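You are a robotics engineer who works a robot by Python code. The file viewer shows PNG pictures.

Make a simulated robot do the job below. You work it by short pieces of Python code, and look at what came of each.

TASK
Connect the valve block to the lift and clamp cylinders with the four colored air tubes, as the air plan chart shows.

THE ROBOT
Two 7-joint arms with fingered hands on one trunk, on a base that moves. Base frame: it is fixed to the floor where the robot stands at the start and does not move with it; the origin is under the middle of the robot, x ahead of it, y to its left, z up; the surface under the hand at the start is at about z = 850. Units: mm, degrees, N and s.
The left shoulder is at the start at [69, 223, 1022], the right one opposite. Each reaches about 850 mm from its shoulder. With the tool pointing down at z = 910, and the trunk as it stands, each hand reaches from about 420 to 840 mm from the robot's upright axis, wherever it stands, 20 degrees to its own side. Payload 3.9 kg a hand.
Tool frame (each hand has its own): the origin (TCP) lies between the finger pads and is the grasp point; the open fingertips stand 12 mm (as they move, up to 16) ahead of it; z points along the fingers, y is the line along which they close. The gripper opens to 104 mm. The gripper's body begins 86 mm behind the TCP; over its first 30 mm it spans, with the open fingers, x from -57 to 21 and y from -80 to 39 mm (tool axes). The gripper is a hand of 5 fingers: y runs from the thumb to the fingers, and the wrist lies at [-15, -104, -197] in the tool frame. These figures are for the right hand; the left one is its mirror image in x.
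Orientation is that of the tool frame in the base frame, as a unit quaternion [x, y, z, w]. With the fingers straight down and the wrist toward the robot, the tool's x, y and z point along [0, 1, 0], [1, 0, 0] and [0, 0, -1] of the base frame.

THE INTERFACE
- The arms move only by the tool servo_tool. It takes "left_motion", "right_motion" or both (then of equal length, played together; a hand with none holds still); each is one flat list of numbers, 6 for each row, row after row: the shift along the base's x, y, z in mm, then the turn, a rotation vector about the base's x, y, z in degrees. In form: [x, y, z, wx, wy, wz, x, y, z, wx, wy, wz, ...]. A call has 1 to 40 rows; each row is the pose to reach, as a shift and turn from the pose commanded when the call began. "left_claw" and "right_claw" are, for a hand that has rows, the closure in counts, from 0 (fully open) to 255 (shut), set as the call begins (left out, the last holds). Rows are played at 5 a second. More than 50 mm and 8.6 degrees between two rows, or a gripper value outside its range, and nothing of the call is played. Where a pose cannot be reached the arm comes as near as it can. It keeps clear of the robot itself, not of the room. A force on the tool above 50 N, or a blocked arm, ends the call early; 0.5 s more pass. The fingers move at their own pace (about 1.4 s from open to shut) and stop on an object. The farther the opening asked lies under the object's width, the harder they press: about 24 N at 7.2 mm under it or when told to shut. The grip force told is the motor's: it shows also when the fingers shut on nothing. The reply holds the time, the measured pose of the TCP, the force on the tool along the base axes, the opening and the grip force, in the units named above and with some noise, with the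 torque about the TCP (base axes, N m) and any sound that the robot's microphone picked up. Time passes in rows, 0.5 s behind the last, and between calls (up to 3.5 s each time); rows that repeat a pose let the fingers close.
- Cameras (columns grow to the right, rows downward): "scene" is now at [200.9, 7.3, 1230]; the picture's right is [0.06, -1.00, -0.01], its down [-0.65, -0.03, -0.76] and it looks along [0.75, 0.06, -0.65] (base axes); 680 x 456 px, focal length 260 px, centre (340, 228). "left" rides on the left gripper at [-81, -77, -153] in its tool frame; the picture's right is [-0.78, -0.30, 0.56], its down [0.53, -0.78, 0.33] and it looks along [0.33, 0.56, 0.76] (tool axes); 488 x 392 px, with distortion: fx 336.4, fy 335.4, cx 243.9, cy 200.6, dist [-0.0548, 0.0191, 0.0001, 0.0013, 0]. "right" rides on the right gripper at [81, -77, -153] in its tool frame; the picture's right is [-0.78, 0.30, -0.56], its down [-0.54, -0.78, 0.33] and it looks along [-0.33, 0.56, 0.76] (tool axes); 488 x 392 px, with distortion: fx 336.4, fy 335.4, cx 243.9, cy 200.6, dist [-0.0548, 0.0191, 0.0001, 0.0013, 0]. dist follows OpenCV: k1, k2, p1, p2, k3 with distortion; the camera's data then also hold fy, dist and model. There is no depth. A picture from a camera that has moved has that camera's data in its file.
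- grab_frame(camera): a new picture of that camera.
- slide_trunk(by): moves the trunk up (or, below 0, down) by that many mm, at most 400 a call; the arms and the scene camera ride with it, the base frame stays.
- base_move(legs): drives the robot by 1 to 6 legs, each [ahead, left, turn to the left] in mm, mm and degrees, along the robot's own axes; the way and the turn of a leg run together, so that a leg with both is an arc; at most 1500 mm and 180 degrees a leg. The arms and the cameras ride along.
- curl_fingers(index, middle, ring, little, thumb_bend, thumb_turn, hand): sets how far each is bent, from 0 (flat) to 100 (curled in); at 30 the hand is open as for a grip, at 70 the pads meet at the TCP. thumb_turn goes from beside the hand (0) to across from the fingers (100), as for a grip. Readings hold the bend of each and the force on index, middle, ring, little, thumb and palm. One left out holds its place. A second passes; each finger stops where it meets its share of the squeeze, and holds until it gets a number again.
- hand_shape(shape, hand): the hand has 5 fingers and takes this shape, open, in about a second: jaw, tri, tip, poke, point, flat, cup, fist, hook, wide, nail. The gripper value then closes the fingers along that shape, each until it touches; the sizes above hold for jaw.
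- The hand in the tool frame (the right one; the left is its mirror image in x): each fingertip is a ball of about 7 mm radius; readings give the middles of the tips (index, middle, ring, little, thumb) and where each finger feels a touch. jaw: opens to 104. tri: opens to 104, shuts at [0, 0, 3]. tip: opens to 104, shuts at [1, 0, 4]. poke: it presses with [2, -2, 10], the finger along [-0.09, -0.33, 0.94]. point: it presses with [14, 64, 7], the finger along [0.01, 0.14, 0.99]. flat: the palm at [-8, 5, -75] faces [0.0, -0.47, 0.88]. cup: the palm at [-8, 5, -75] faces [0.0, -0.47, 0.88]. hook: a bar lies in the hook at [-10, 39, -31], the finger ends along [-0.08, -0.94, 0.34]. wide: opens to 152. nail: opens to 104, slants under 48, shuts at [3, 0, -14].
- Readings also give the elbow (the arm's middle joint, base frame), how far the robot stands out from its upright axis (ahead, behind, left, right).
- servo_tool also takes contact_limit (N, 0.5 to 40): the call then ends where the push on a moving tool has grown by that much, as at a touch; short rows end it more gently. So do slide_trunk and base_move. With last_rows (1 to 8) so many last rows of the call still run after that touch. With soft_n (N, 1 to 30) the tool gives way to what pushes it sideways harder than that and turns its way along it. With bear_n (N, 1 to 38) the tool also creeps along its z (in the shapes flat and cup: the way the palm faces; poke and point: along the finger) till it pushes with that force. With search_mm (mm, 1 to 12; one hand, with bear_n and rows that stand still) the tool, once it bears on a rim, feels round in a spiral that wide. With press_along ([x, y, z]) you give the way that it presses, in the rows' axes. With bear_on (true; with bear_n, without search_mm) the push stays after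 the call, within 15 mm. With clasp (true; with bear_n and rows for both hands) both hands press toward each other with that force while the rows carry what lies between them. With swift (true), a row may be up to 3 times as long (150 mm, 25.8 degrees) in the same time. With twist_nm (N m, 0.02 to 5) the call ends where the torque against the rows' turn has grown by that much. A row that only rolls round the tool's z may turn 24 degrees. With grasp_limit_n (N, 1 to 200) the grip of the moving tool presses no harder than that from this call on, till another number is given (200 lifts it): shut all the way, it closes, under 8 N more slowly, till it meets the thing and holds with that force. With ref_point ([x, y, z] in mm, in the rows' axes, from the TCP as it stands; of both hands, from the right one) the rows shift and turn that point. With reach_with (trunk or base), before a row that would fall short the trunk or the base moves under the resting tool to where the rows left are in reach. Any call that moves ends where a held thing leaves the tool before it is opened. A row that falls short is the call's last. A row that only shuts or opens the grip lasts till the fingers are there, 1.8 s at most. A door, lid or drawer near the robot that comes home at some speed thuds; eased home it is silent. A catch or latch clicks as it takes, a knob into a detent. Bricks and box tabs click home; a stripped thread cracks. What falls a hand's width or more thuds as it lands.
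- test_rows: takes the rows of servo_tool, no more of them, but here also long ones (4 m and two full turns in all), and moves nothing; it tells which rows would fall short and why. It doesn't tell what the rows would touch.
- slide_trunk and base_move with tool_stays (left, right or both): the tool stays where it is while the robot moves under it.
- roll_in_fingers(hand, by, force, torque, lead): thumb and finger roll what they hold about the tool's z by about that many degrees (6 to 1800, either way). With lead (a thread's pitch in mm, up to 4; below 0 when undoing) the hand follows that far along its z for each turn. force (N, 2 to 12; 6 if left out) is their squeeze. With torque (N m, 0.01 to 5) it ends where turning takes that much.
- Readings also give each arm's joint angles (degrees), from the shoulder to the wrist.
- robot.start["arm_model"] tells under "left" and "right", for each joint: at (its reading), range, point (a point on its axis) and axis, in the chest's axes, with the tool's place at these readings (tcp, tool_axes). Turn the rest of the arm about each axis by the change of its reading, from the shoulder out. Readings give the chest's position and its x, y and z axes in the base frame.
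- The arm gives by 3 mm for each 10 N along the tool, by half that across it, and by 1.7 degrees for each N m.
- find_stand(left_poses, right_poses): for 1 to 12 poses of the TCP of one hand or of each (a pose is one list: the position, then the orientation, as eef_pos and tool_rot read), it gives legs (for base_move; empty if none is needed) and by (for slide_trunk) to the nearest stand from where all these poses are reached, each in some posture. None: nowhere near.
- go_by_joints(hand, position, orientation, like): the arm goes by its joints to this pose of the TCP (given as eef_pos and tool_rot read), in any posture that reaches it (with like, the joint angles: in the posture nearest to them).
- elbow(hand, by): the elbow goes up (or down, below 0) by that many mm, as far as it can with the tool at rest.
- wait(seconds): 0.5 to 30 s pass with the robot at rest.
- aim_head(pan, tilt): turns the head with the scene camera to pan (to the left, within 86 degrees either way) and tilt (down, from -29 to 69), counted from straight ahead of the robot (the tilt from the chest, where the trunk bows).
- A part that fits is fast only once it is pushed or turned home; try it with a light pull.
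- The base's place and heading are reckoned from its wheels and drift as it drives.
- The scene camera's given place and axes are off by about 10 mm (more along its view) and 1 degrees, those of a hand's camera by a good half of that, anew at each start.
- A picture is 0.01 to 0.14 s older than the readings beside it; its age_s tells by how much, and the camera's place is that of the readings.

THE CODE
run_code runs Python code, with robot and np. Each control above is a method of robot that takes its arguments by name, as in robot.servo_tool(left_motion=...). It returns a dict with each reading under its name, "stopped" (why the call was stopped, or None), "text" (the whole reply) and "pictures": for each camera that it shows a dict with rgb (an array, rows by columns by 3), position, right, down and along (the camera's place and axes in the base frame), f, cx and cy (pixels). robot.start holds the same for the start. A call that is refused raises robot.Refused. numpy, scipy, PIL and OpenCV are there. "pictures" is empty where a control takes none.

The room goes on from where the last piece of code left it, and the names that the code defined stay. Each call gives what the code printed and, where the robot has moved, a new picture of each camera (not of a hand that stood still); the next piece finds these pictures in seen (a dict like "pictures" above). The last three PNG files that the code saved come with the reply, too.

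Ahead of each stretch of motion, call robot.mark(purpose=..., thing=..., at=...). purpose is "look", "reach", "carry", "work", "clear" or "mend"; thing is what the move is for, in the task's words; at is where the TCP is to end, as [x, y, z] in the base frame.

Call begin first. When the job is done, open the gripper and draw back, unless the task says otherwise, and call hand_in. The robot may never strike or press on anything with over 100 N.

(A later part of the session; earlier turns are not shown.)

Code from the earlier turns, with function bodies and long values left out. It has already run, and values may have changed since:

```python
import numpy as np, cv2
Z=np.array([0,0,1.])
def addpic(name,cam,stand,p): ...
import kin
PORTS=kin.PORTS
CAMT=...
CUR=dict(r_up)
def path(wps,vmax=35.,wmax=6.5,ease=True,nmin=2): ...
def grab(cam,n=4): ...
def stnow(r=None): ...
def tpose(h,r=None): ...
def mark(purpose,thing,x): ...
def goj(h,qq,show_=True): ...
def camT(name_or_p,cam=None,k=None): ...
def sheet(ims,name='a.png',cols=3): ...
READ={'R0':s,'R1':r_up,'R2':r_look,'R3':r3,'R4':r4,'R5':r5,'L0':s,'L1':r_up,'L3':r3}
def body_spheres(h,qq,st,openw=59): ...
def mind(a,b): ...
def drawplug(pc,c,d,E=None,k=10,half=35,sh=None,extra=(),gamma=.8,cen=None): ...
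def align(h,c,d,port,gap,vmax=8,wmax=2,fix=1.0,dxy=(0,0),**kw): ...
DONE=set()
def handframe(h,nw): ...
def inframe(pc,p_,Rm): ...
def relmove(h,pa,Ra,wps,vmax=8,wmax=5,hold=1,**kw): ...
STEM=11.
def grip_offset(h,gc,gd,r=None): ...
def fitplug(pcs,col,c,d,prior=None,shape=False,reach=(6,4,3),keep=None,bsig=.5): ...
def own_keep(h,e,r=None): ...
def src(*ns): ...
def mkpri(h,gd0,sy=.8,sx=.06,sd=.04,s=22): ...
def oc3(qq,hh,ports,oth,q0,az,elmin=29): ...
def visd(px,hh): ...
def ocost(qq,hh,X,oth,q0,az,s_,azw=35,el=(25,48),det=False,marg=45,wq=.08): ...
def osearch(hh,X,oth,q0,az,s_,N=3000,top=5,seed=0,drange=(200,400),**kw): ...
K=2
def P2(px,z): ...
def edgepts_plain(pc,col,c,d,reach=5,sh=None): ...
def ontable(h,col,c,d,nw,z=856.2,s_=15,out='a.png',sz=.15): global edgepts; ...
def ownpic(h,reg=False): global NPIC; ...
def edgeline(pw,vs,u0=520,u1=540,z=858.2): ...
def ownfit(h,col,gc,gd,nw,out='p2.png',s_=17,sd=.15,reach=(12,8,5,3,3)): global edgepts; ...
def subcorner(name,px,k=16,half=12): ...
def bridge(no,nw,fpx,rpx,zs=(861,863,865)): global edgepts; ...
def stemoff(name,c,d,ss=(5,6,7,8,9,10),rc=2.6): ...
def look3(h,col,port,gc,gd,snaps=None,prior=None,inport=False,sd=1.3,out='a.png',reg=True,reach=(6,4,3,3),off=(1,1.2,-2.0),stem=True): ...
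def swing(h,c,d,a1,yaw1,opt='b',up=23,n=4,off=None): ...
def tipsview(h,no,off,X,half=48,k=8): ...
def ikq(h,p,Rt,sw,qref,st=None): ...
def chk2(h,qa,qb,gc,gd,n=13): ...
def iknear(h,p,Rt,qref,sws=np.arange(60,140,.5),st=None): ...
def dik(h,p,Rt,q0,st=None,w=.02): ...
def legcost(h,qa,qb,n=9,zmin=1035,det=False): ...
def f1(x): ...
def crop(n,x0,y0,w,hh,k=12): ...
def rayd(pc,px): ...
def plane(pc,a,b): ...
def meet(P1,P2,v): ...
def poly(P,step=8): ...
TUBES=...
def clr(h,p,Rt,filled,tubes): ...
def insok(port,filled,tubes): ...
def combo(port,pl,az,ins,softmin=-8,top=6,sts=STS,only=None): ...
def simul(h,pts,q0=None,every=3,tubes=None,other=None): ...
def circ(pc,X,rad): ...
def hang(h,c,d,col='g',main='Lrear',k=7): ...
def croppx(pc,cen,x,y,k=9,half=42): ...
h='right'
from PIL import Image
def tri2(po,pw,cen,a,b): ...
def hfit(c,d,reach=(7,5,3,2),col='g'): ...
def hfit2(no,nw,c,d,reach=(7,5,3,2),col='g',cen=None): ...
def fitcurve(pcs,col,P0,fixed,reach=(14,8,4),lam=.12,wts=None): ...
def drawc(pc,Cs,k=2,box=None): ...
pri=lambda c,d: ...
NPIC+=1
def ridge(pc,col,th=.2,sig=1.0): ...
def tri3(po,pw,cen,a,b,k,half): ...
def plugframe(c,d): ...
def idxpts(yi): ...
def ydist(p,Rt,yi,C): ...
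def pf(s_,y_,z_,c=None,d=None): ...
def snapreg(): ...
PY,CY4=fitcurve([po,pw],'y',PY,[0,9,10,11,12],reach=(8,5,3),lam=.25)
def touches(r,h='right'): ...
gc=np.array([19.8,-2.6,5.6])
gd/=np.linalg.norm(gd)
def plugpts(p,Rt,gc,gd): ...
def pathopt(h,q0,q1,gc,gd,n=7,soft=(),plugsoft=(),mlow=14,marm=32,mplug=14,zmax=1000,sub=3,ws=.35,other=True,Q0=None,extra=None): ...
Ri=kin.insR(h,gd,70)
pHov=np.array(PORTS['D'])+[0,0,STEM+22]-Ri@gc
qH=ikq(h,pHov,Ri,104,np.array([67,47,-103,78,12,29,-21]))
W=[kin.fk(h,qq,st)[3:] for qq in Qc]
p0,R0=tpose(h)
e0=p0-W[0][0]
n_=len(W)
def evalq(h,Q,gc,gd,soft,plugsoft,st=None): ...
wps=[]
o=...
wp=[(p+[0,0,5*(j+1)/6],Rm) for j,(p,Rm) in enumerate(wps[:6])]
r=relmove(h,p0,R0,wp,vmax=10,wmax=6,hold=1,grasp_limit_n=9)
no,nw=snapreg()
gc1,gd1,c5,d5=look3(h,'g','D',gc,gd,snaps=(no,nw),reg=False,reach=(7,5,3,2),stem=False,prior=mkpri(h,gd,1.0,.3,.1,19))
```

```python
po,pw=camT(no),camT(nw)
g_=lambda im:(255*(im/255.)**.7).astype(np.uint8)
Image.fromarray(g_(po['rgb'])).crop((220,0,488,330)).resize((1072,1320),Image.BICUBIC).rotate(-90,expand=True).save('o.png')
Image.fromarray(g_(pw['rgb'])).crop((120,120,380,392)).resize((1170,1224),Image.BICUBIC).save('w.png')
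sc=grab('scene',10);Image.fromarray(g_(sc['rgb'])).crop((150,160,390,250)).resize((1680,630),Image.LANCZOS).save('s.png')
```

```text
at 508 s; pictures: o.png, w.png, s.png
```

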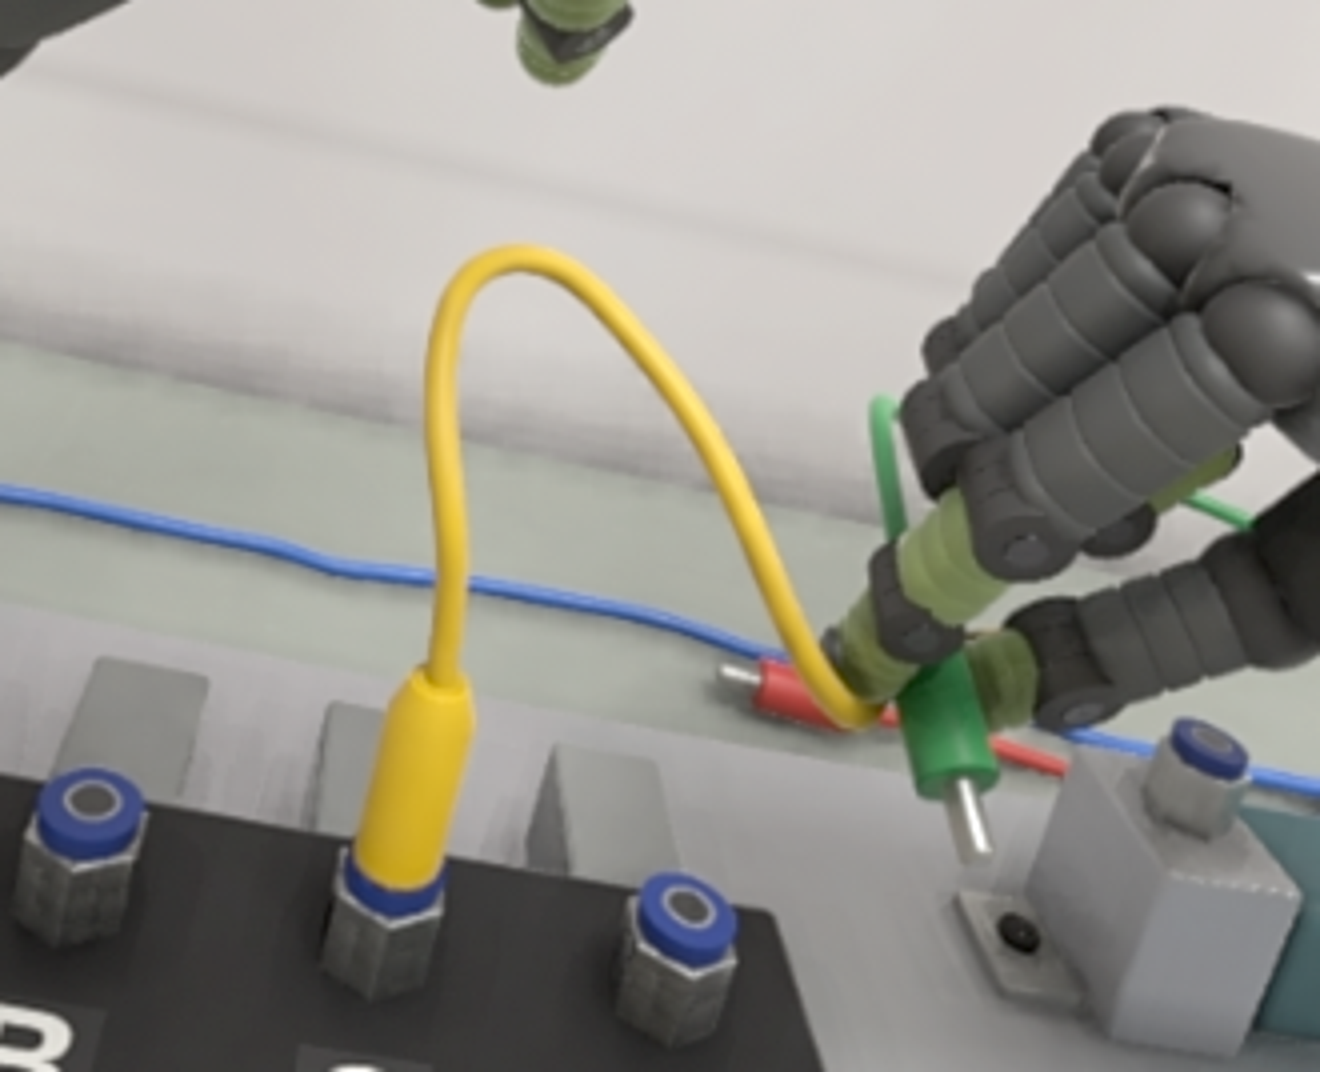

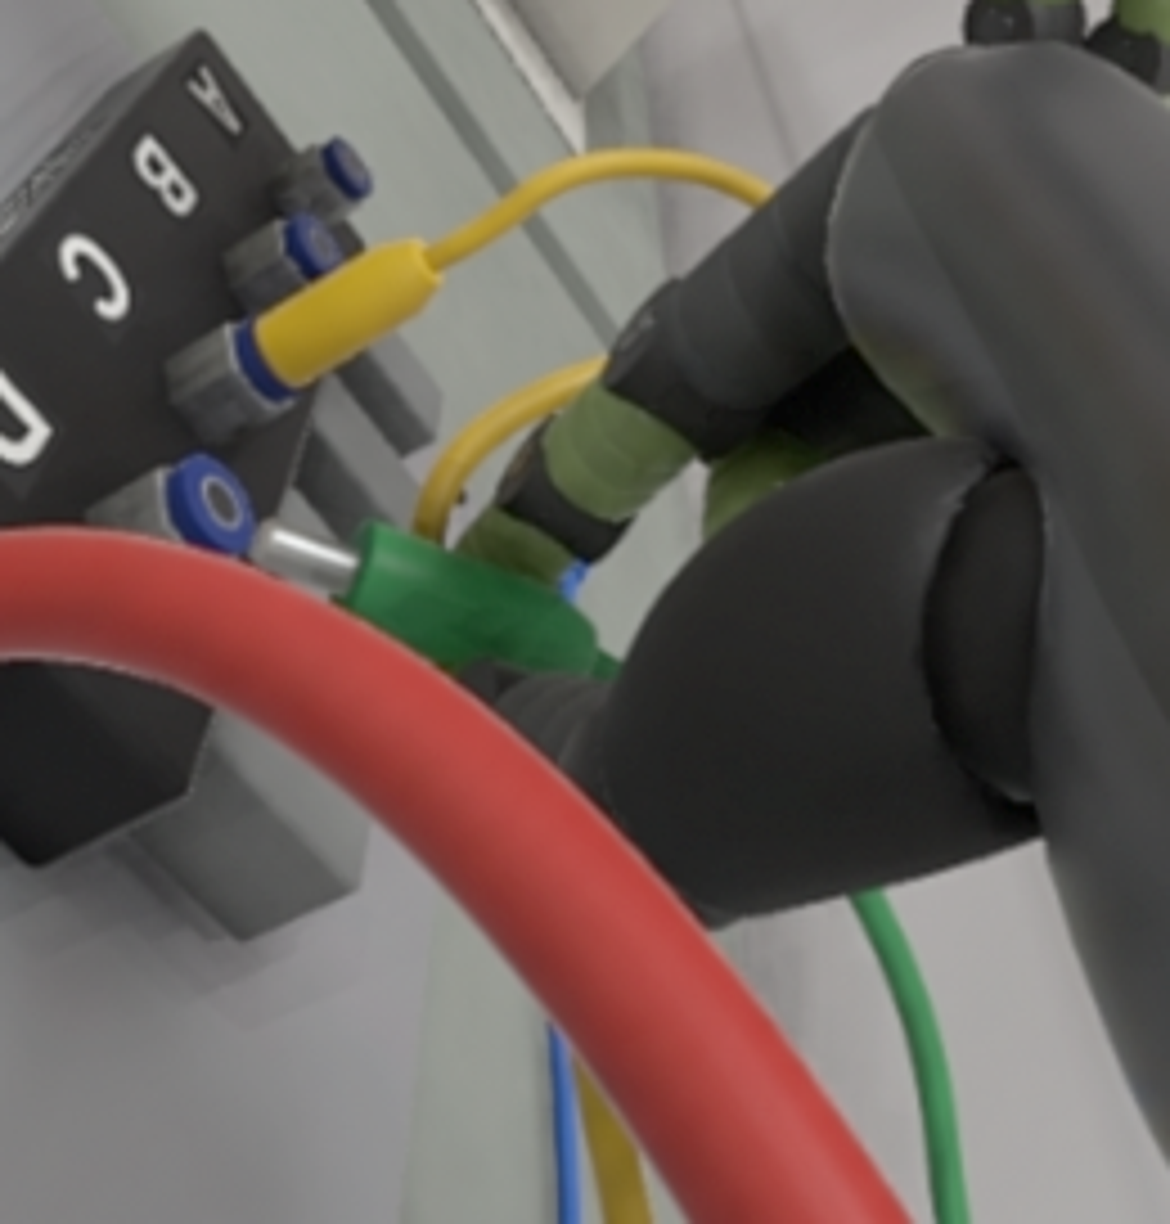

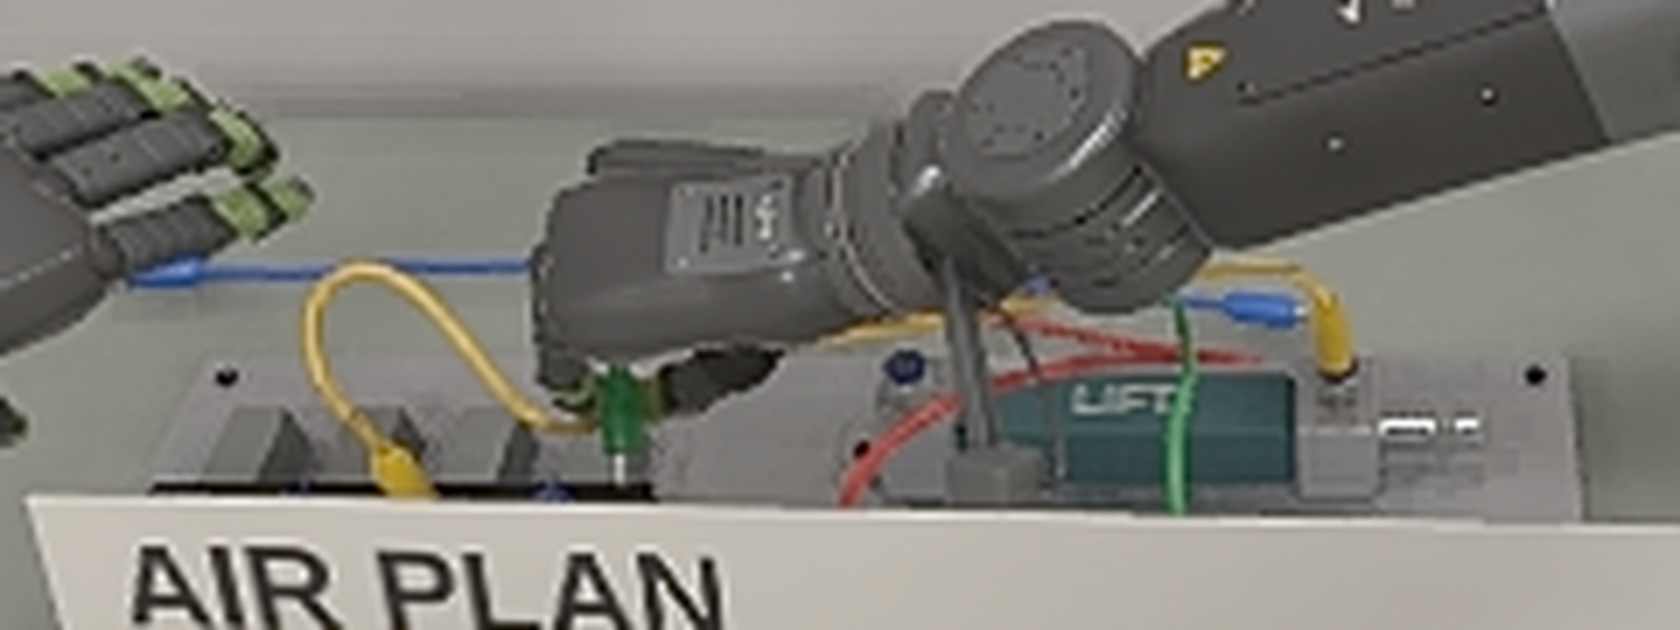

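```python
NPIC+=1;ns=f's{NPIC}';addpic(ns,'scene',K,sc);READ[ns]=CUR;ps=camT(ns)
p_h,R_h=handframe(h,nw);wd=p_h+R_h@[-2,4,11];print('tool axes',R_h.T.round(2),'wedge',wd)
Y0=[[645,27,940],[652,29,965],[672,28,984],[692,14,985],[696,-6,965],[686,-24,945],[672,-40,937],wd]
PC,CC=fitcurve([po,pw],'y',Y0,[0],reach=(25,14,8,4),lam=.15);print(PC.round(0).tolist(),np.linalg.norm(np.diff(CC,axis=0),axis=1).sum())
Cs=[(CC,(255,0,0))]
sheet([drawc(po,Cs,3,(220,60,488,330)),drawc(pw,Cs,4,(140,120,340,300)),drawc(ps,Cs,8,(170,170,280,240))],'a.png',cols=2)
```

```text
tool axes [[-0.95 -0.07 -0.32]
 [-0.22  0.86  0.46]
 [ 0.24  0.51 -0.83]] wedge [669.99 -46.89 940.26]
[[645.0, 27.0, 940.0], [646.0, 32.0, 965.0], [653.0, 38.0, 980.0], [666.0, 37.0, 992.0], [672.0, 29.0, 999.0], [669.0, 15.0, 995.0], [662.0, -5.0, 980.0], [654.0, -30.0, 949.0]] 156.72874404789397
at 508 s; pictures: a.png
```

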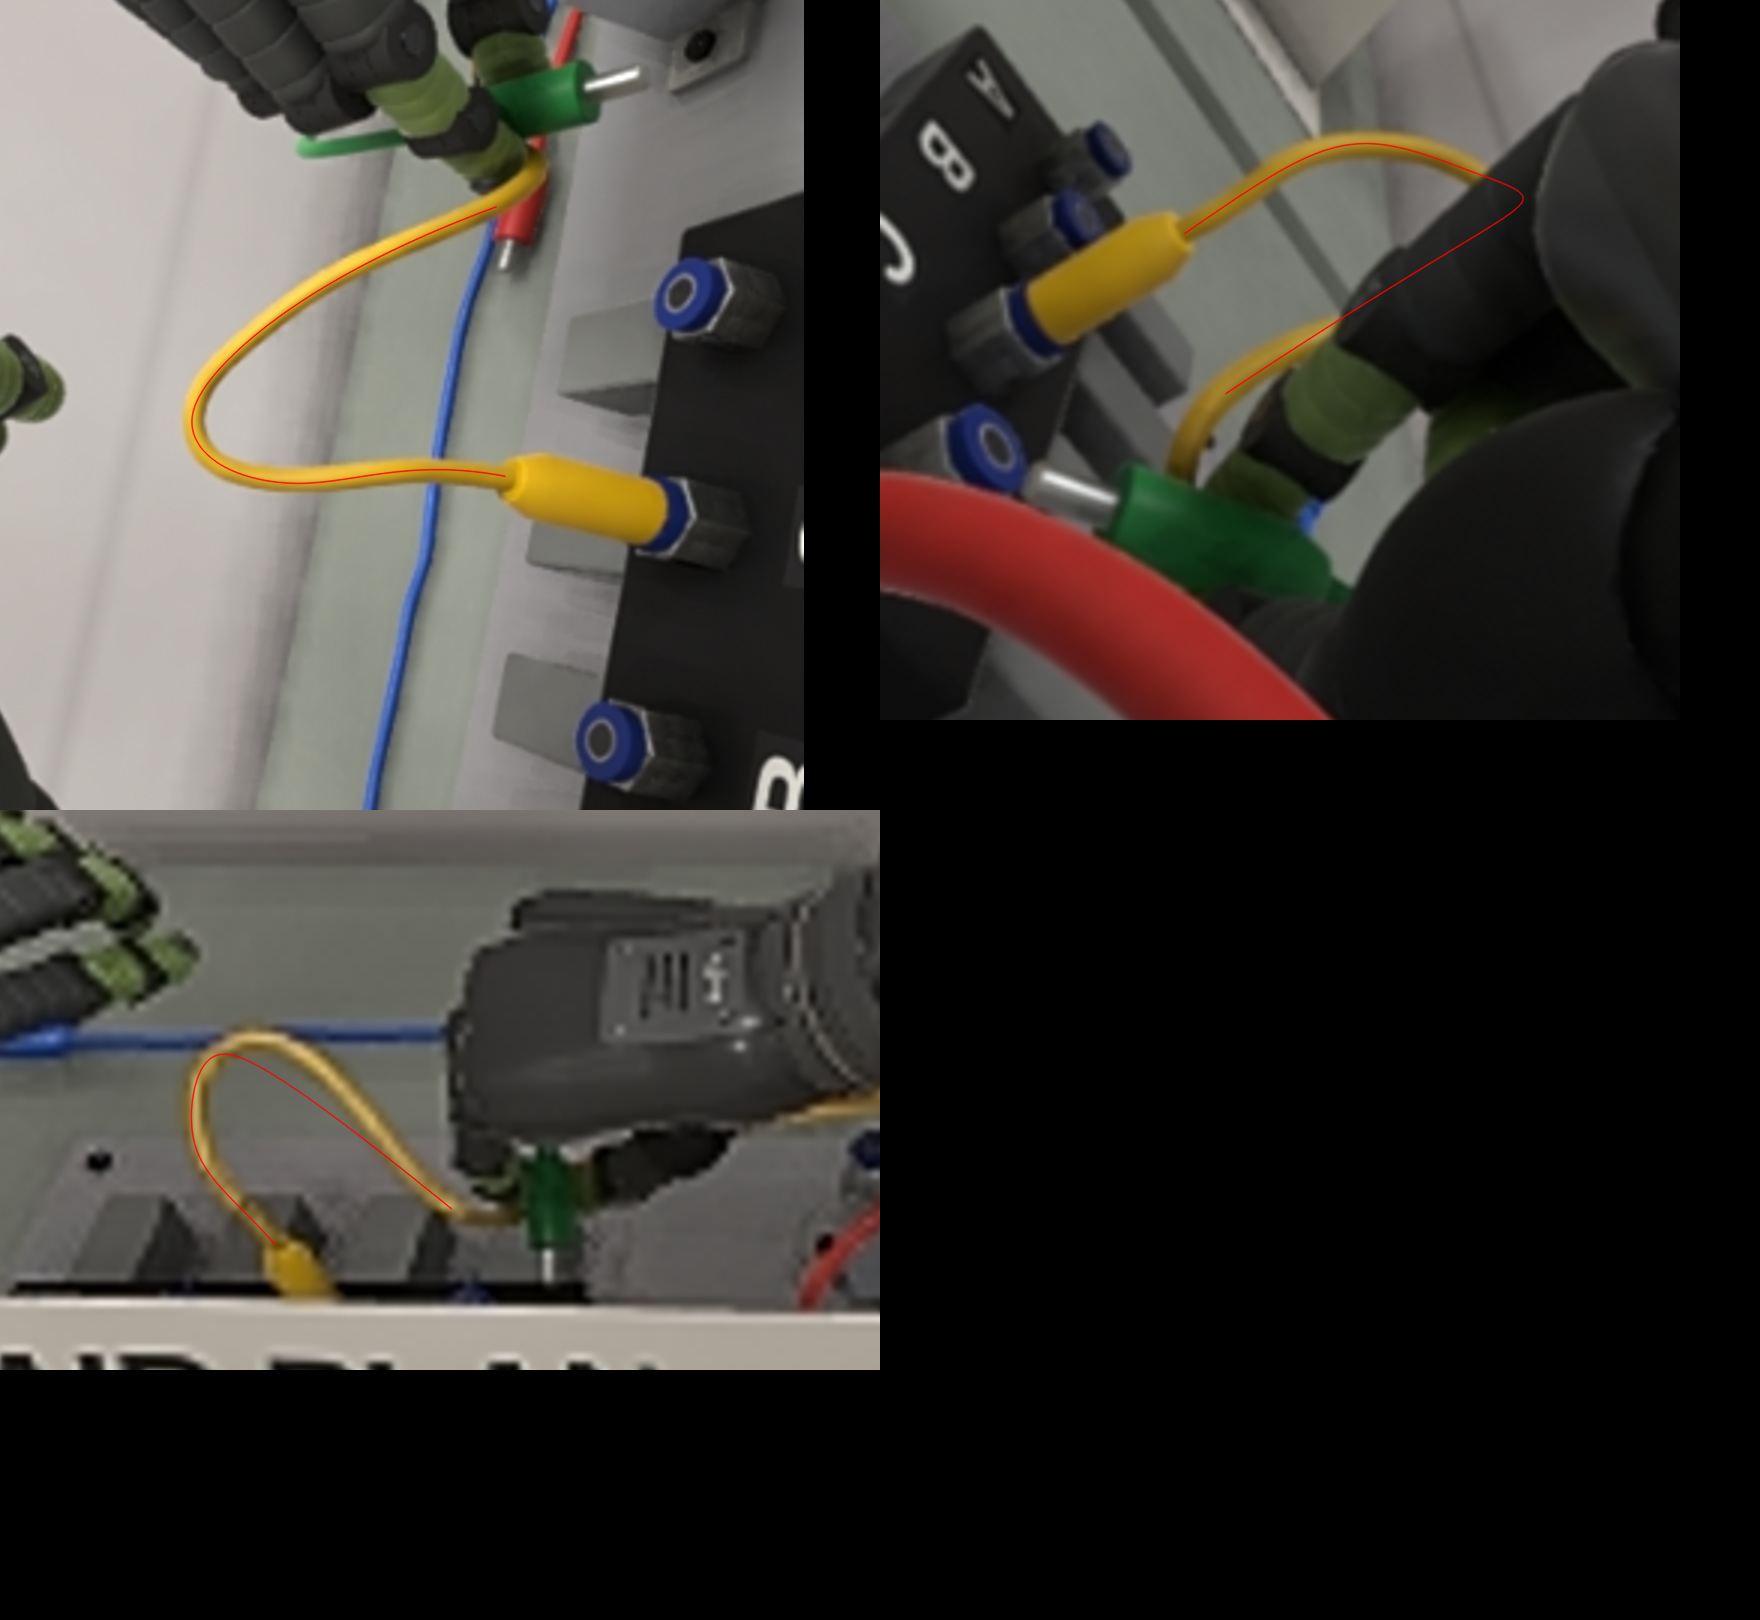

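```python
p0,R0=tpose(h);pA=np.array([665,-80,1000.]);pB=np.array([663,-93,1058.]);pC=np.array([663,-95,1092.])
o=simul(h,path([(p0,R0),(pA,R0),(pB,R0),(pC,R0)],20,5),every=3,tubes=[TUBES['r']])
mark('mend','yellow tube caught beside the green plug',pC)
r=relmove(h,p0,R0,[(pA,R0),(pB,R0)],vmax=16,hold=1,grasp_limit_n=6)
print(r['right_fingertips'][0],r['right_fingertips'][4],touches(r))
ob_=grab('left',3);Image.fromarray(g_(ob_['rgb'])).resize((976,784),Image.BICUBIC).rotate(-90,expand=True).save('o.png')
```

```text
x y z | q1..q7 | sw arm big low soft other
[[ 665.46  -59.56  954.28   69.14   56.51  -96.82   95.49  -23.27   -1.75   79.2    99.21   66.73   89.06   49.85   29.35   70.14]
 [ 664.97  -80.5  1001.63   83.42   61.71 -108.48  102.84  -19.02   -2.53   80.98  104.15   96.32   65.21   78.71   56.36   72.99]
 [ 663.02  -92.68 1054.76  102.95   63.68 -123.91  108.37  -13.59   -2.38   82.96  108.78  119.94   48.91  115.26   90.86   85.2 ]
 [ 663.    -95.   1092.    116.14   62.68 -133.7   110.29  -10.1    -1.35   85.09  111.73  135.55   58.8   146.4   122.29   95.64]
 [ 663.    -95.   1092.    116.14   62.68 -133.7   110.29  -10.1    -1.35   85.09  111.73  135.55   58.8   146.4   122.29   95.64]]
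rows 10 min [66.73 48.91 49.85 29.35 70.13] limit margin [ 53.86  79.51  13.3   33.71 140.73 112.38  86.91]
t 510.6 stopped: None | trunk [-385.0, 7.0] chest [ 126.85 -342.86 1268.7 ]
right T [ 661.9   -94.83 1060.  ] F(t) [-0.14  0.17 -0.2 ] Tq [-0.02, 0.03, -0.02] w 1.0 gf 5.7 ff [7.1, 0.0, 0.1, 0.1, 7.2, 0.1] 
    q [104.9, 64.0, -125.3, 109.1, -11.5, -2.2, 81.5] sw 109 clear 121
  >> right_touch : [[0.9, 4.3, 3.1], None, None, None, [0.9, -7.5, 1.7]]
  >> right joints allow a turn about the tool's z of : [160.0, -280.0]
[1.2, 8.2, 5.0] [-0.2, -13.0, 4.4] [[[0.9, 4.3, 3.1], None, None, None, [0.9, -7.5, 1.7]]]
at 511 s; pictures: scene, right, o.png
```

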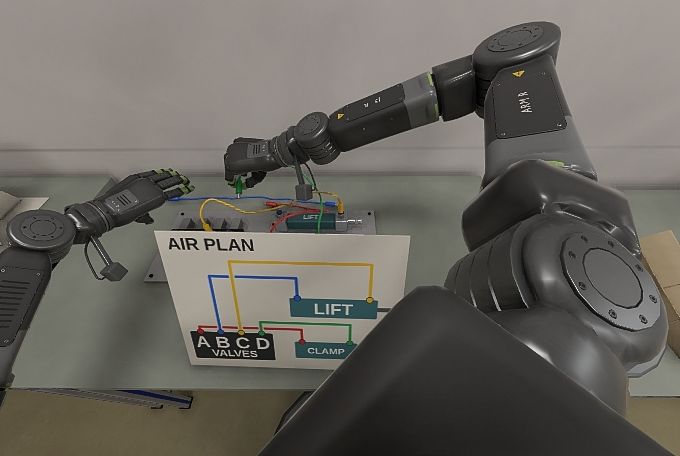

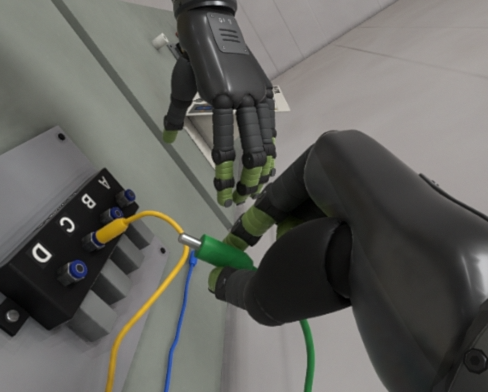

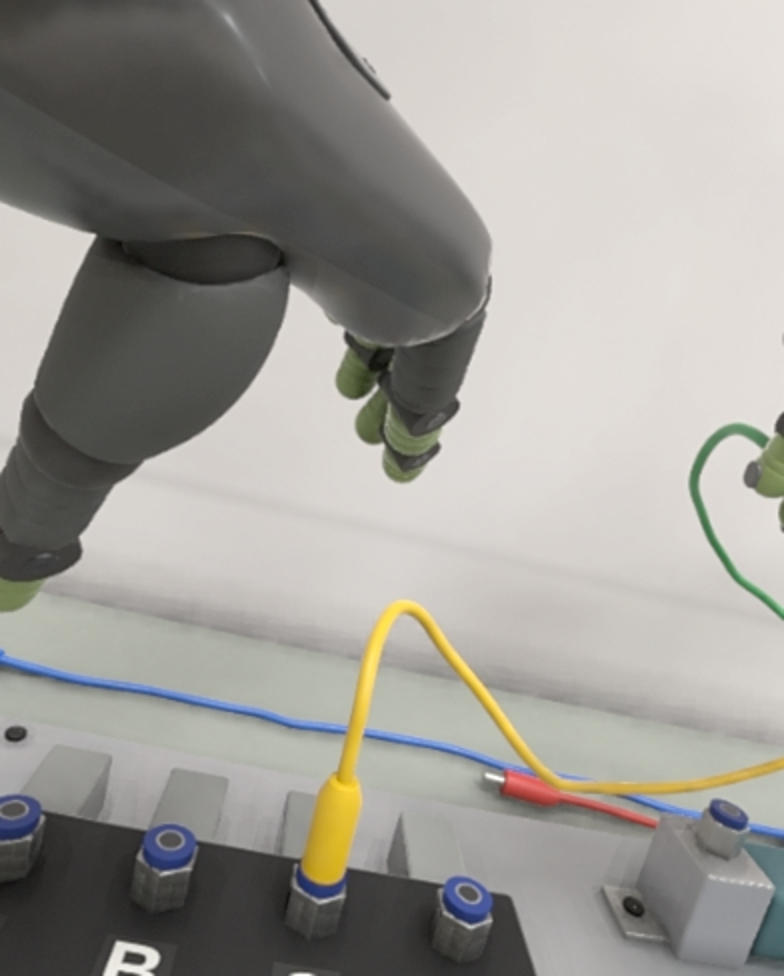

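```python
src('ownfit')
nw=ownpic(h,reg=False);p_h,R_h=handframe(h,nw);pwi=inframe(camT(nw),p_h,R_h)
f=np.array(CUR[h+'_fingertips']);ym=(f[0][1]+f[4][1])/2
outs=[]
for a0 in (8,20):
    g0=np.array([np.cos(np.radians(a0)),-.06,np.sin(np.radians(a0))]);c_=np.array([0,ym,-1.5])+20*g0
    cc,dd,_,E,info=fitplug([pwi],'g',c_,g0,prior=lambda c,d:[((c-19.5*d)[1]-ym)/.5,(d[1]+.03)/.1],reach=(6,4,3,2),keep=lambda i,e:own_keep(h,e,CUR));print(cc,dd,'a %.1f'%np.degrees(np.arctan2(dd[2],dd[0])),info);grip_offset(h,cc,dd)
    outs.append(drawplug(pwi,cc,dd,E[0],k=9,half=42,cen=np.array([12,-2,3.])))
for n_ in ('w183','w184'):
    pp_,RR_=handframe(h,n_);outs.append(drawplug(inframe(camT(n_),pp_,RR_),cc,dd,None,k=9,half=42,cen=np.array([12,-2,3.])))
sheet(outs,'a.png',cols=2)
```

```text
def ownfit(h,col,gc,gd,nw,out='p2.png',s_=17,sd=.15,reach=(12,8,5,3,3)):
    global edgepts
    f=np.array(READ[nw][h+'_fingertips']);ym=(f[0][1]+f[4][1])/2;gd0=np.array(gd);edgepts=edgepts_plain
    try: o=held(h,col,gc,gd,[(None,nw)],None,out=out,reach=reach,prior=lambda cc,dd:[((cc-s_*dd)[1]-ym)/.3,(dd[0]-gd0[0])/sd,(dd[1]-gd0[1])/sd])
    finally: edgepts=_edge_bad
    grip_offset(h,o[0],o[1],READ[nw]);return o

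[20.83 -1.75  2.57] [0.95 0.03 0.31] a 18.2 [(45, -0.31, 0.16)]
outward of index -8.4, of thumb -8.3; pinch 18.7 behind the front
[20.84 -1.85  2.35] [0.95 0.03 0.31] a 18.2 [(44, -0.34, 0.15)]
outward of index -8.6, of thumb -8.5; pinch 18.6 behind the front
at 511 s; pictures: a.png
```

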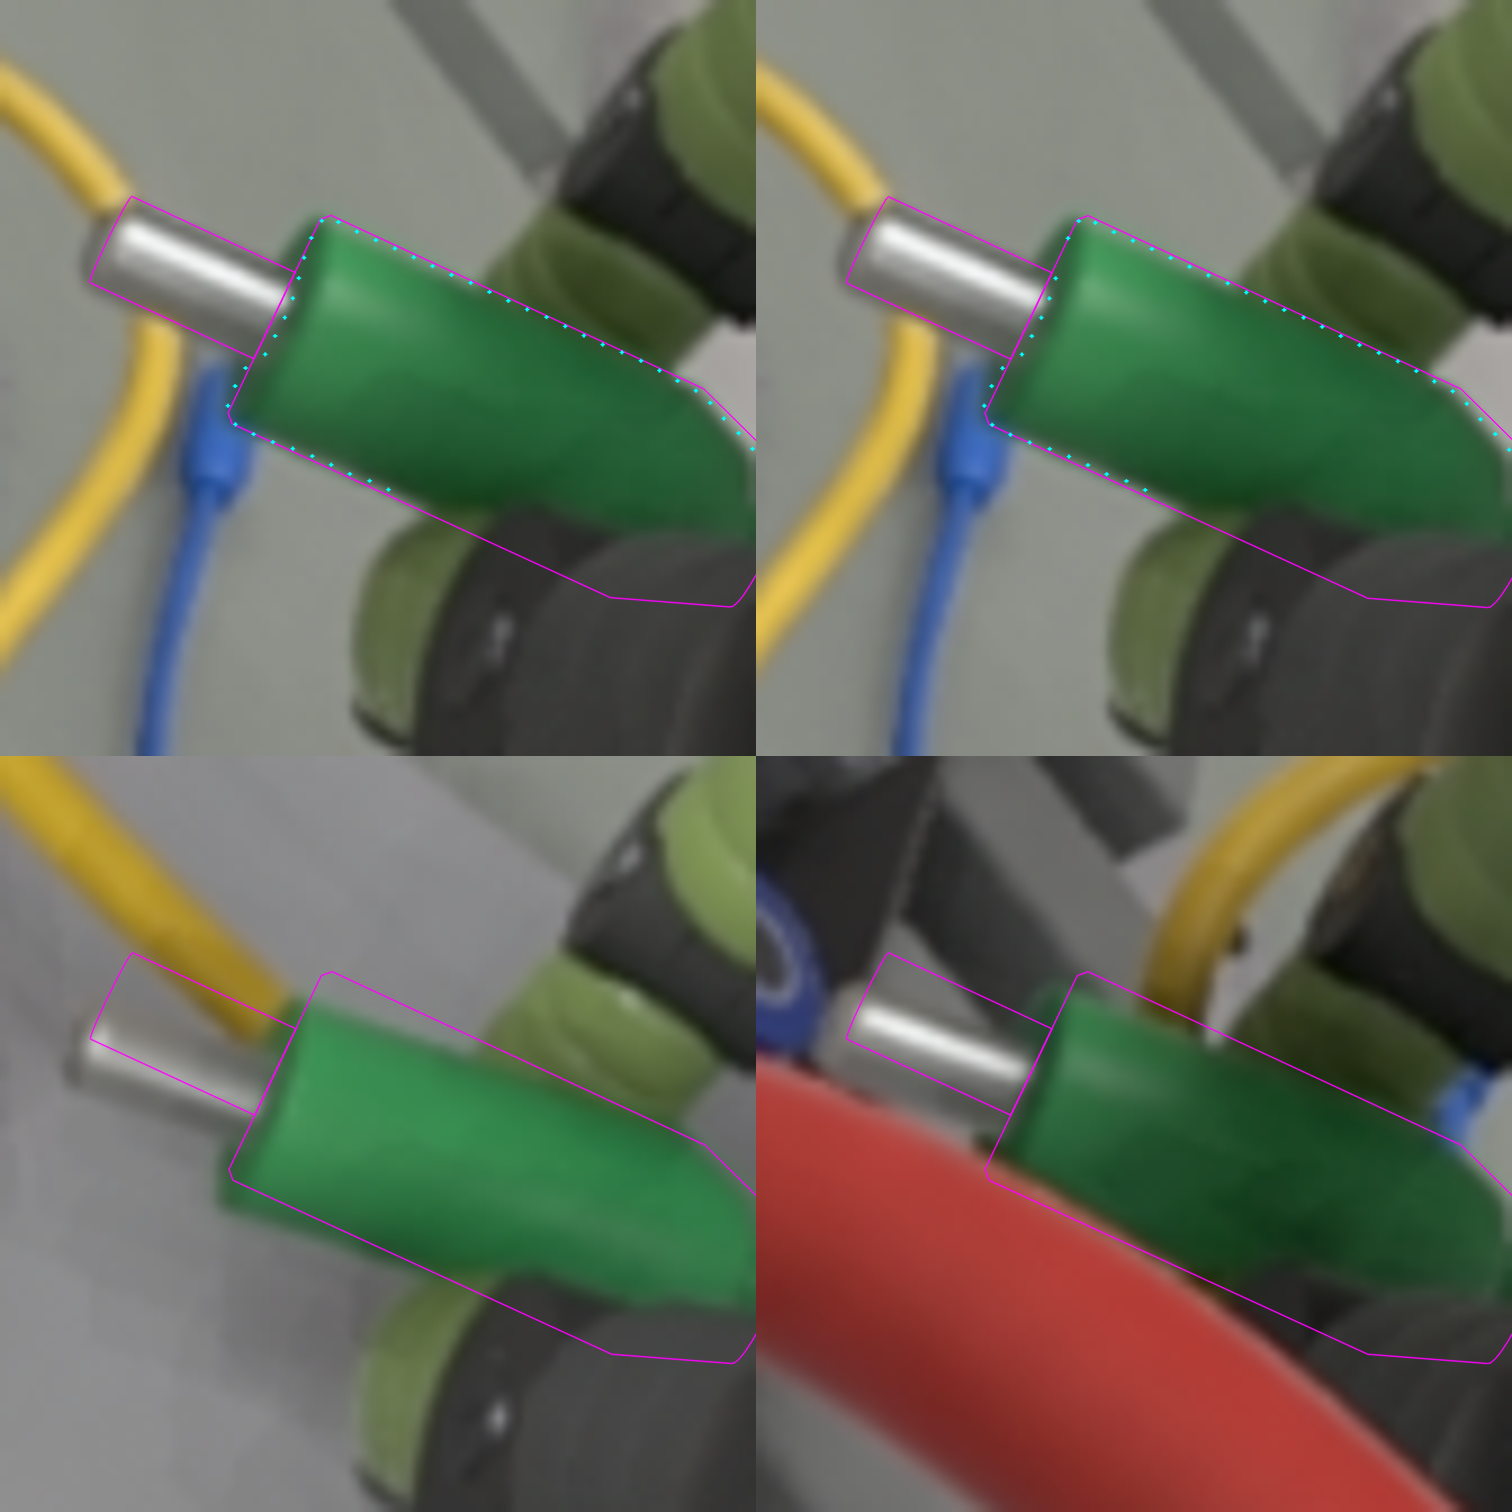

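```python
gc=np.array([20.3,-1.0,4.8]);gd=np.array([.95,.01,.30]);gd/=np.linalg.norm(gd)
Ri=kin.insR(h,gd,70);pHov=np.array(PORTS['D'])+[0,0,STEM+26]-Ri@gc;qH=ikq(h,pHov,Ri,104,qH);q0=np.array(CUR[h+'_joint angles'])
YC=[CY4[:200:6]]
print(evalq(h,np.linspace(q0,qH,13),gc,gd,[TUBES['r']],YC).round(0).astype(int))
p0,R0=tpose(h);pm=np.array([660,-55,958.]);Rm_=W[12][1]
o=simul(h,path([(p0,R0),(pm,Rm_)],20,5),every=0,tubes=[TUBES['r']]);print(o[-1])
print(evalq(h,np.linspace(o[-1,3:10],qH,11),gc,gd,[TUBES['r']],YC).round(0).astype(int))
```

```text
[[ 661  -94 1061  566 -244 1126  174  -33  119   48  121   94  111  128   87]
 [ 663  -90 1048  573 -245 1109  178  -38  112   55  120   89  103  116   82]
 [ 663  -85 1037  580 -246 1093 -177  -42  106   65  115   85   98  105   78]
 [ 663  -80 1027  588 -247 1077 -172  -47   90   78  111   81   95   95   75]
 [ 662  -74 1017  597 -246 1061 -167  -51   74   93  105   64   94   85   73]
 [ 661  -67 1008  605 -245 1045 -162  -56   60  108  100   48   84   77   70]
 [ 659  -60  999  614 -242 1029 -157  -60   48  115   95   31   72   69   66]
 [ 657  -53  992  623 -238 1013 -153  -65   39  118   89   14   61   62   64]
 [ 655  -46  985  631 -234  997 -149  -69   34  117   82   -3   51   55   63]
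 [ 652  -39  979  639 -228  981 -146  -74   36  113   75  -17   41   48   64]
 [ 650  -32  974  646 -221  965 -143  -79   42  109   68  -12   33   41   65]
 [ 647  -25  969  653 -214  950 -140  -85   36  106   60    2   27   37   67]
 [ 645  -19  965  660 -206  935   -8  -90   22  104   52   11   23   33   70]]
rows 8 min [62.42 48.52 46.58 25.89 65.55] limit margin [ 68.29  79.38  24.26  35.74 140.17 112.91  91.06]
[660.   -55.   958.    65.94  56.38 -92.42  95.14 -23.83   1.58  71.51  96.7   62.42  95.08  46.58  25.89  67.07]
[[ 660  -55  958  572 -214 1012  177  -38   47   95   62   26   38   49   67]
 [ 658  -54  952  577 -219 1001 -178  -43   37  105   61   17   33   51   69]
 [ 655  -53  947  584 -223  991 -173  -47   26  116   60   10   29   52   71]
 [ 653  -51  944  591 -226  981 -168  -52   18  117   59    3   24   52   73]
 [ 650  -48  942  599 -228  972 -163  -57   13  112   57   -5   21   52   74]
 [ 649  -44  942  608 -228  964 -159  -62   14  108   56  -12   19   50   74]
 [ 647  -40  944  618 -227  956 -155  -67   19  105   55  -19   15   48   74]
 [ 646  -35  947  628 -224  949 -151  -72   23  103   54  -14   12   46   74]
 [ 645  -30  951  638 -219  943 -148  -78   22  102   54   -6   11   42   72]
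 [ 645  -25  957  649 -213  938 -145  -84   25  102   53    3   16   38   71]
 [ 645  -19  965  660 -206  935   -8  -90   22  104   52   11   23   33   70]]
at 511 s; pictures: none, as the robot has not moved
```

```python
Ri=kin.insR(h,gd,72);pHov=np.array(PORTS['D'])+[0,0,STEM+12]-Ri@gc
for sw in (110,116):
    qH3=ikq(h,pHov+[2,3,62],Ri,sw,np.array([88,49,-119,91,16,14,-4]));print(sw,qH3)
    print(evalq(h,np.linspace(q0,qH3,9),gc,gd,[TUBES['r']],YC).round(0).astype(int))
    o=simul(h,path([(pHov+[2,3,62],Ri),(pHov-[0,0,24],Ri)],12,5,ease=False),q0=qH3,every=2,tubes=[TUBES['r']])
```

```text
110 [  83.88   50.35 -114.2    86.46   22.14   29.14  -24.8 ]
[[ 661  -94 1061  566 -244 1126  174  -33  119   48  121   94  111  128   87]
 [ 662  -89 1046  576 -247 1105 -179  -40  112   59  120   89  101  114   81]
 [ 662  -83 1034  588 -249 1086 -171  -46   98   75  115   87   96  102   77]
 [ 660  -74 1025  601 -249 1067 -164  -53   80   93  110   70   96   91   73]
 [ 658  -64 1018  614 -246 1049 -157  -59   65  108  105   48   91   82   68]
 [ 656  -53 1013  628 -240 1031 -150  -66   56  109   99   27   80   72   63]
 [ 653  -41 1011  642 -230 1014 -145  -74   54  111   93    6   72   61   58]
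 [ 650  -29 1011  656 -218  997 -140  -81   60  108   87   -9   61   49   51]
 [ 647  -16 1013  668 -202  983   -4  -90   61  106   79    0   49   36   39]]
   x y z | q1..q7 | sw arm big low soft other
[[ 646.69  -16.88 1002.19   82.1    49.9  -113.54   85.42   22.48   29.6   -26.12  109.98   74.79  110.65   51.29    0.6    45.25]
 [ 646.19  -17.63  980.69   78.63   48.85 -112.33   83.06   23.13   30.67  -28.63  110.01   65.7   109.33   31.35   10.32   60.11]
 [ 645.69  -18.38  959.19   75.32   47.61 -111.26   80.41   23.74   31.94  -30.95  110.11   56.44  106.08   13.15   14.62   71.7 ]
 [ 645.19  -19.13  937.69   72.15   46.18 -110.31   77.43   24.29   33.41  -33.06  110.29   47.    102.82    0.7    -3.61   84.29]
 [ 644.94  -19.51  926.94   70.62   45.39 -109.89   75.82   24.55   34.21  -34.04  110.41   42.19  101.2    -0.43  -11.95   90.45]]
rows 8 min [ 42.19 101.2   -0.43 -11.95  45.25] limit margin [ 87.9   68.39  33.46  58.58 139.45  80.79 137.96]
116 [  89.22   48.46 -122.77   86.46   32.88   31.11  -32.32]
[[ 661  -94 1061  566 -244 1126  174  -33  119   48  121   94  111  128   87]
 [ 661  -91 1044  575 -248 1105 -178  -40  109   58  121   86   98  114   83]
 [ 659  -85 1030  587 -251 1085 -170  -46   97   74  117   82   90  102   80]
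 [ 657  -77 1019  599 -252 1066 -162  -52   78   93  112   70   89   92   78]
 [ 654  -68 1012  613 -249 1047 -155  -58   63  107  108   49   88   83   72]
 [ 652  -56 1008  627 -243 1030 -149  -65   53  108  103   28   77   75   67]
 [ 649  -44 1007  641 -233 1012 -143  -73   51  110   98    6   69   64   63]
 [ 648  -30 1008  655 -219  997 -139  -81   58  108   93  -11   61   51   55]
 [ 647  -16 1013  668 -202  983  -15  -90   61  106   88    0   49   36   39]]
   x y z | q1..q7 | sw arm big low soft other
[[ 646.69  -16.88 1002.19   87.45   48.04 -122.19   85.42   33.21   31.6   -33.55  116.07   83.66  110.65   51.29    0.6    45.25]
 [ 646.19  -17.63  980.69   83.97   47.04 -121.13   83.06   33.84   32.73  -35.84  116.28   74.43  109.33   31.35   10.32   60.11]
 [ 645.69  -18.38  959.19   80.62   45.86 -120.2    80.41   34.41   34.06  -37.92  116.6    65.02  106.08   13.15   14.62   71.7 ]
 [ 645.19  -19.13  937.69   77.37   44.48 -119.4    77.43   34.93   35.56  -39.75  117.01   55.42  102.82    0.7    -3.61   84.29]
 [ 644.94  -19.51  926.94   75.79   43.71 -119.04   75.82   35.17   36.38  -40.58  117.25   50.53  101.2    -0.43  -11.95   90.45]]
rows 8 min [ 50.53 101.2   -0.43 -11.95  45.25] limit margin [ 82.55  66.71  24.81  58.58 128.83  78.62 131.42]
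at 511 s; pictures: none, as the robot has not moved
```

```python
Ri=kin.insR(h,gd,71);pHov=np.array(PORTS['D'])+[0,0,STEM+14]-Ri@gc
qH3=ikq(h,pHov+[3,2,64],Ri,112,np.array([88,49,-119,91,16,14,-4]))
mark('carry','green tube plug to port D',pHov)
r=goj(h,qH3);print(r['right_fingertips'][0],r['right_fingertips'][4],touches(r))
if r['stopped'] is None and touches(r) and touches(r)[0][0]:
    p_,R_=tpose(h);Ri2=kin.insR(h,gd,70);pHov=np.array(PORTS['D'])+[0,0,STEM+14]-Ri2@gc
    r=relmove(h,p_,R_,[(pHov+[2,1,20],Ri),(pHov,Ri2)],vmax=15,wmax=2,hold=1);print(r['right_fingertips'][0],r['right_fingertips'][4],touches(r))
    gc1,gd1,c5,d5=look3(h,'g','D',gc,gd,reach=(8,5,3,3),prior=mkpri(h,gd,1.2,.3,.1,19));print('a',np.degrees(np.arctan2(gd1[2],gd1[0])))
```

```text
t 513.7 stopped: None | trunk [-385.0, 7.0] chest [ 125.96 -344.1  1272.6 ]
right T [ 648.09  -17.78 1016.5 ] F(t) [ 0.01 -0.22 -0.3 ] Tq [0.0, 0.01, -0.03] w 1.0 gf 5.7 ff [7.2, 0.0, 0.0, 0.0, 7.0, 0.0] 
    q [83.8, 51.0, -113.9, 87.9, 23.2, 27.3, -25.9] sw 110 clear 84
  >> right_touch : [[1.4, 4.8, 1.4], None, None, None, [1.0, -7.4, 2.6]]
[1.2, 8.2, 5.0] [-0.2, -13.0, 4.4] [[[1.4, 4.8, 1.4], None, None, None, [1.0, -7.4, 2.6]]]
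t 515.7 stopped: None | trunk [-385.0, 7.0] chest [ 125.87 -344.06 1272.5 ]
right T [643.85 -21.36 952.  ] F(t) [ 0.88  0.26 -0.4 ] Tq [-0.01, 0.03, -0.02] w 1.1 gf 6.2 ff [6.7, 0.1, 0.0, 0.1, 6.7, 0.0] 
    q [71.8, 48.0, -108.2, 81.2, 24.6, 30.0, -33.4] sw 108 clear 54
  >> right_touch : [[2.1, 4.7, 0.8], None, None, None, [0.5, -8.3, 0.1]]
  >> right joints allow a turn about the tool's z of : [230.0, -60.0]
[1.2, 8.2, 5.0] [0.2, -12.2, 4.0] [[[2.1, 4.7, 0.8], None, None, None, [0.5, -8.3, 0.1]]]
o187 pe [-1.14, 2.32, -0.85, -0.03, 0.02, 0.06] {'B': [-0.2, 0.6], 'D': [0.0, -0.0]}
w187 pe [-0.41, 3.23, -0.06, -0.05, -0.01, -0.01] {'D': [-0.0, 0.0]}
in hand [20.88 -1.3   2.6 ] [0.975, -0.032, 0.222] n 36 48 shrink [-0.43 -0.43] dl [-0.06 -0.53 -1.18] tcp-read [ 2.13  2.64 -1.63] 
front [646.   -22.71 929.67] dir [0.006, -0.087, -0.996] tilt 5.0 tip - port [ 0.45 -2.32 11.56]
outward of index -6.7, of thumb -5.9; pinch 19.2 behind the front
stem sides [-2.9  2.9] width 5.8 mid -0.00 along n [-0.33 -0.94  0.08] | end -0.30 along [-0.54  0.12 -0.84]
a 12.811089902867396
at 516 s; pictures: scene, right, a.png
```

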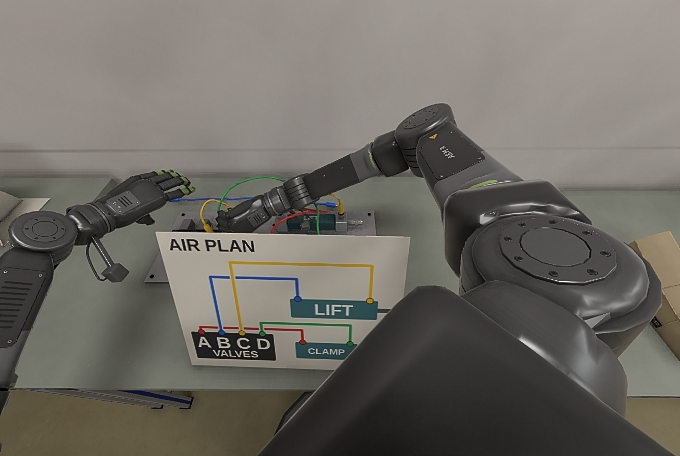

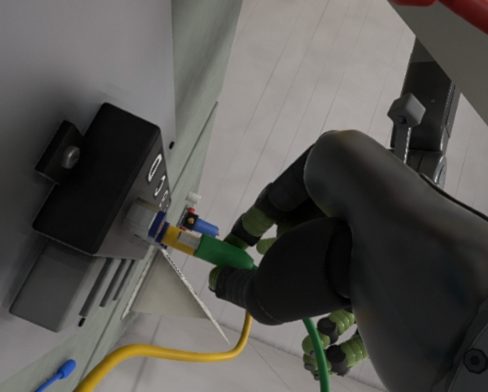

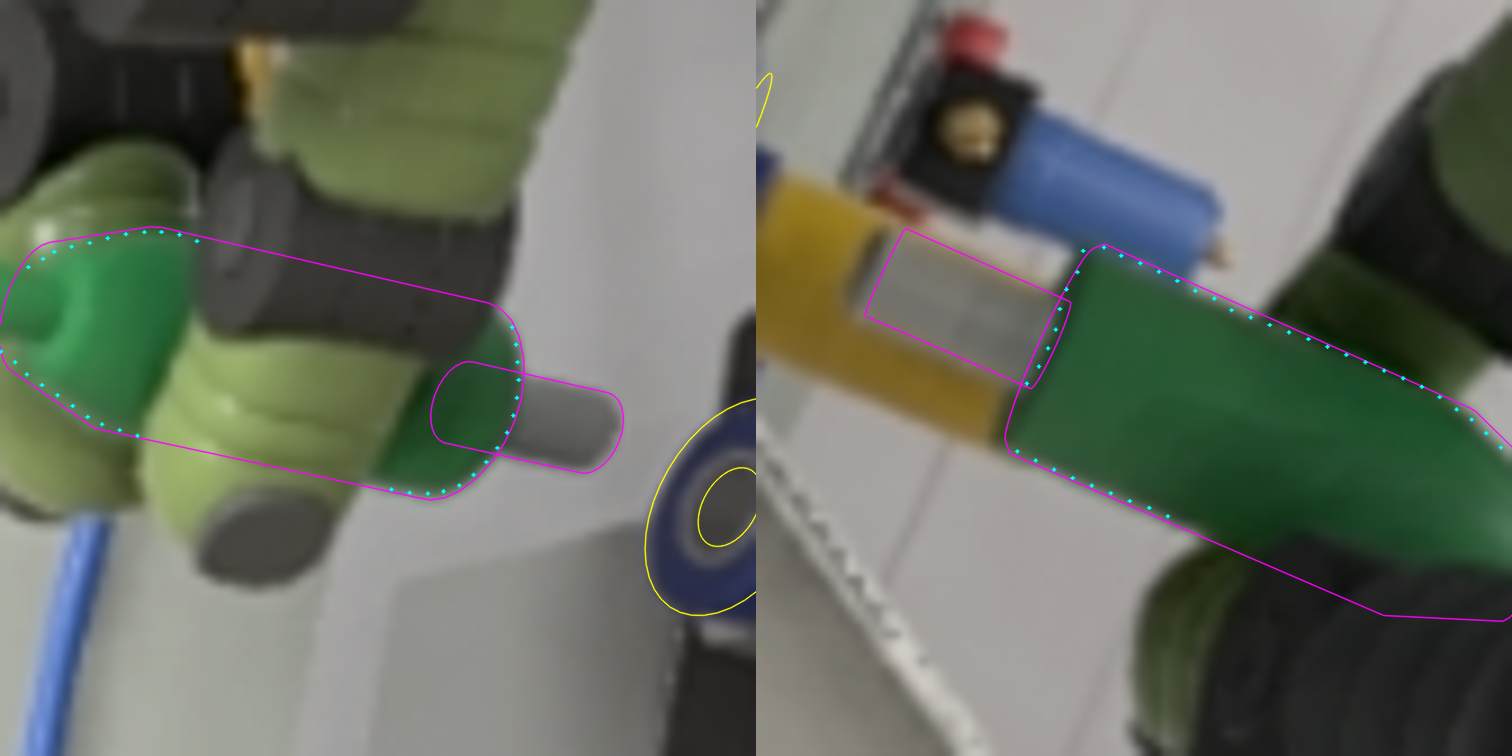

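```python
cN,dN=align(h,c5,d5,'D',2.2,vmax=5,wmax=1.5,fix=.6)
print(touches(CUR))
gc2,gd2,c6,d6=look3(h,'g','D',gc1,gd1,reach=(4,3,3),prior=mkpri(h,gd1,1.2,.1,.06,19));print('a',np.degrees(np.arctan2(gd2[2],gd2[0])))
```

```text
t 516.5 stopped: None | trunk [-385.0, 7.0] chest [ 125.96 -344.1  1272.5 ]
right T [644.11 -18.84 941.6 ] F(t) [0.45 0.02 0.2 ] Tq [0.0, 0.02, 0.03] w 1.1 gf 6.3 ff [6.9, 0.0, 0.0, 0.1, 7.0, 0.0] 
    q [67.5, 47.3, -104.7, 78.9, 26.0, 32.0, -37.2] sw 106 clear 44
  >> right_touch : [[1.7, 4.8, 0.7], None, None, None, [1.5, -7.8, -0.1]]
  >> right joints allow a turn about the tool's z of : [230.0, -70.0]
[[[1.7, 4.8, 0.7], None, None, None, [1.5, -7.8, -0.1]]]
o188 pe [-1.16, 2.31, -0.73, -0.04, 0.01, 0.03] {'B': [-0.1, 0.6], 'D': [0.0, -0.0]}
w188 no ports
in hand [21.26 -0.47  2.67] [0.978, -0.006, 0.211] n 36 38 shrink [-0.41 -0.41] dl [ 0.73  0.16 -1.34] tcp-read [ 1.44  1.36 -0.02] 
front [644.67 -20.28 920.35] dir [-0.026, -0.044, -0.999] tilt 2.9 tip - port [-1.24  0.57  2.22]
outward of index -6.5, of thumb -5.8; pinch 19.0 behind the front
stem sides [-5.4  4.7] width 10.1 mid -0.35 along n [-0.34 -0.94  0.05] | end -0.10 along [-0.55  0.16 -0.82]
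a 12.166035234335284
at 517 s; pictures: scene, right, a.png
```

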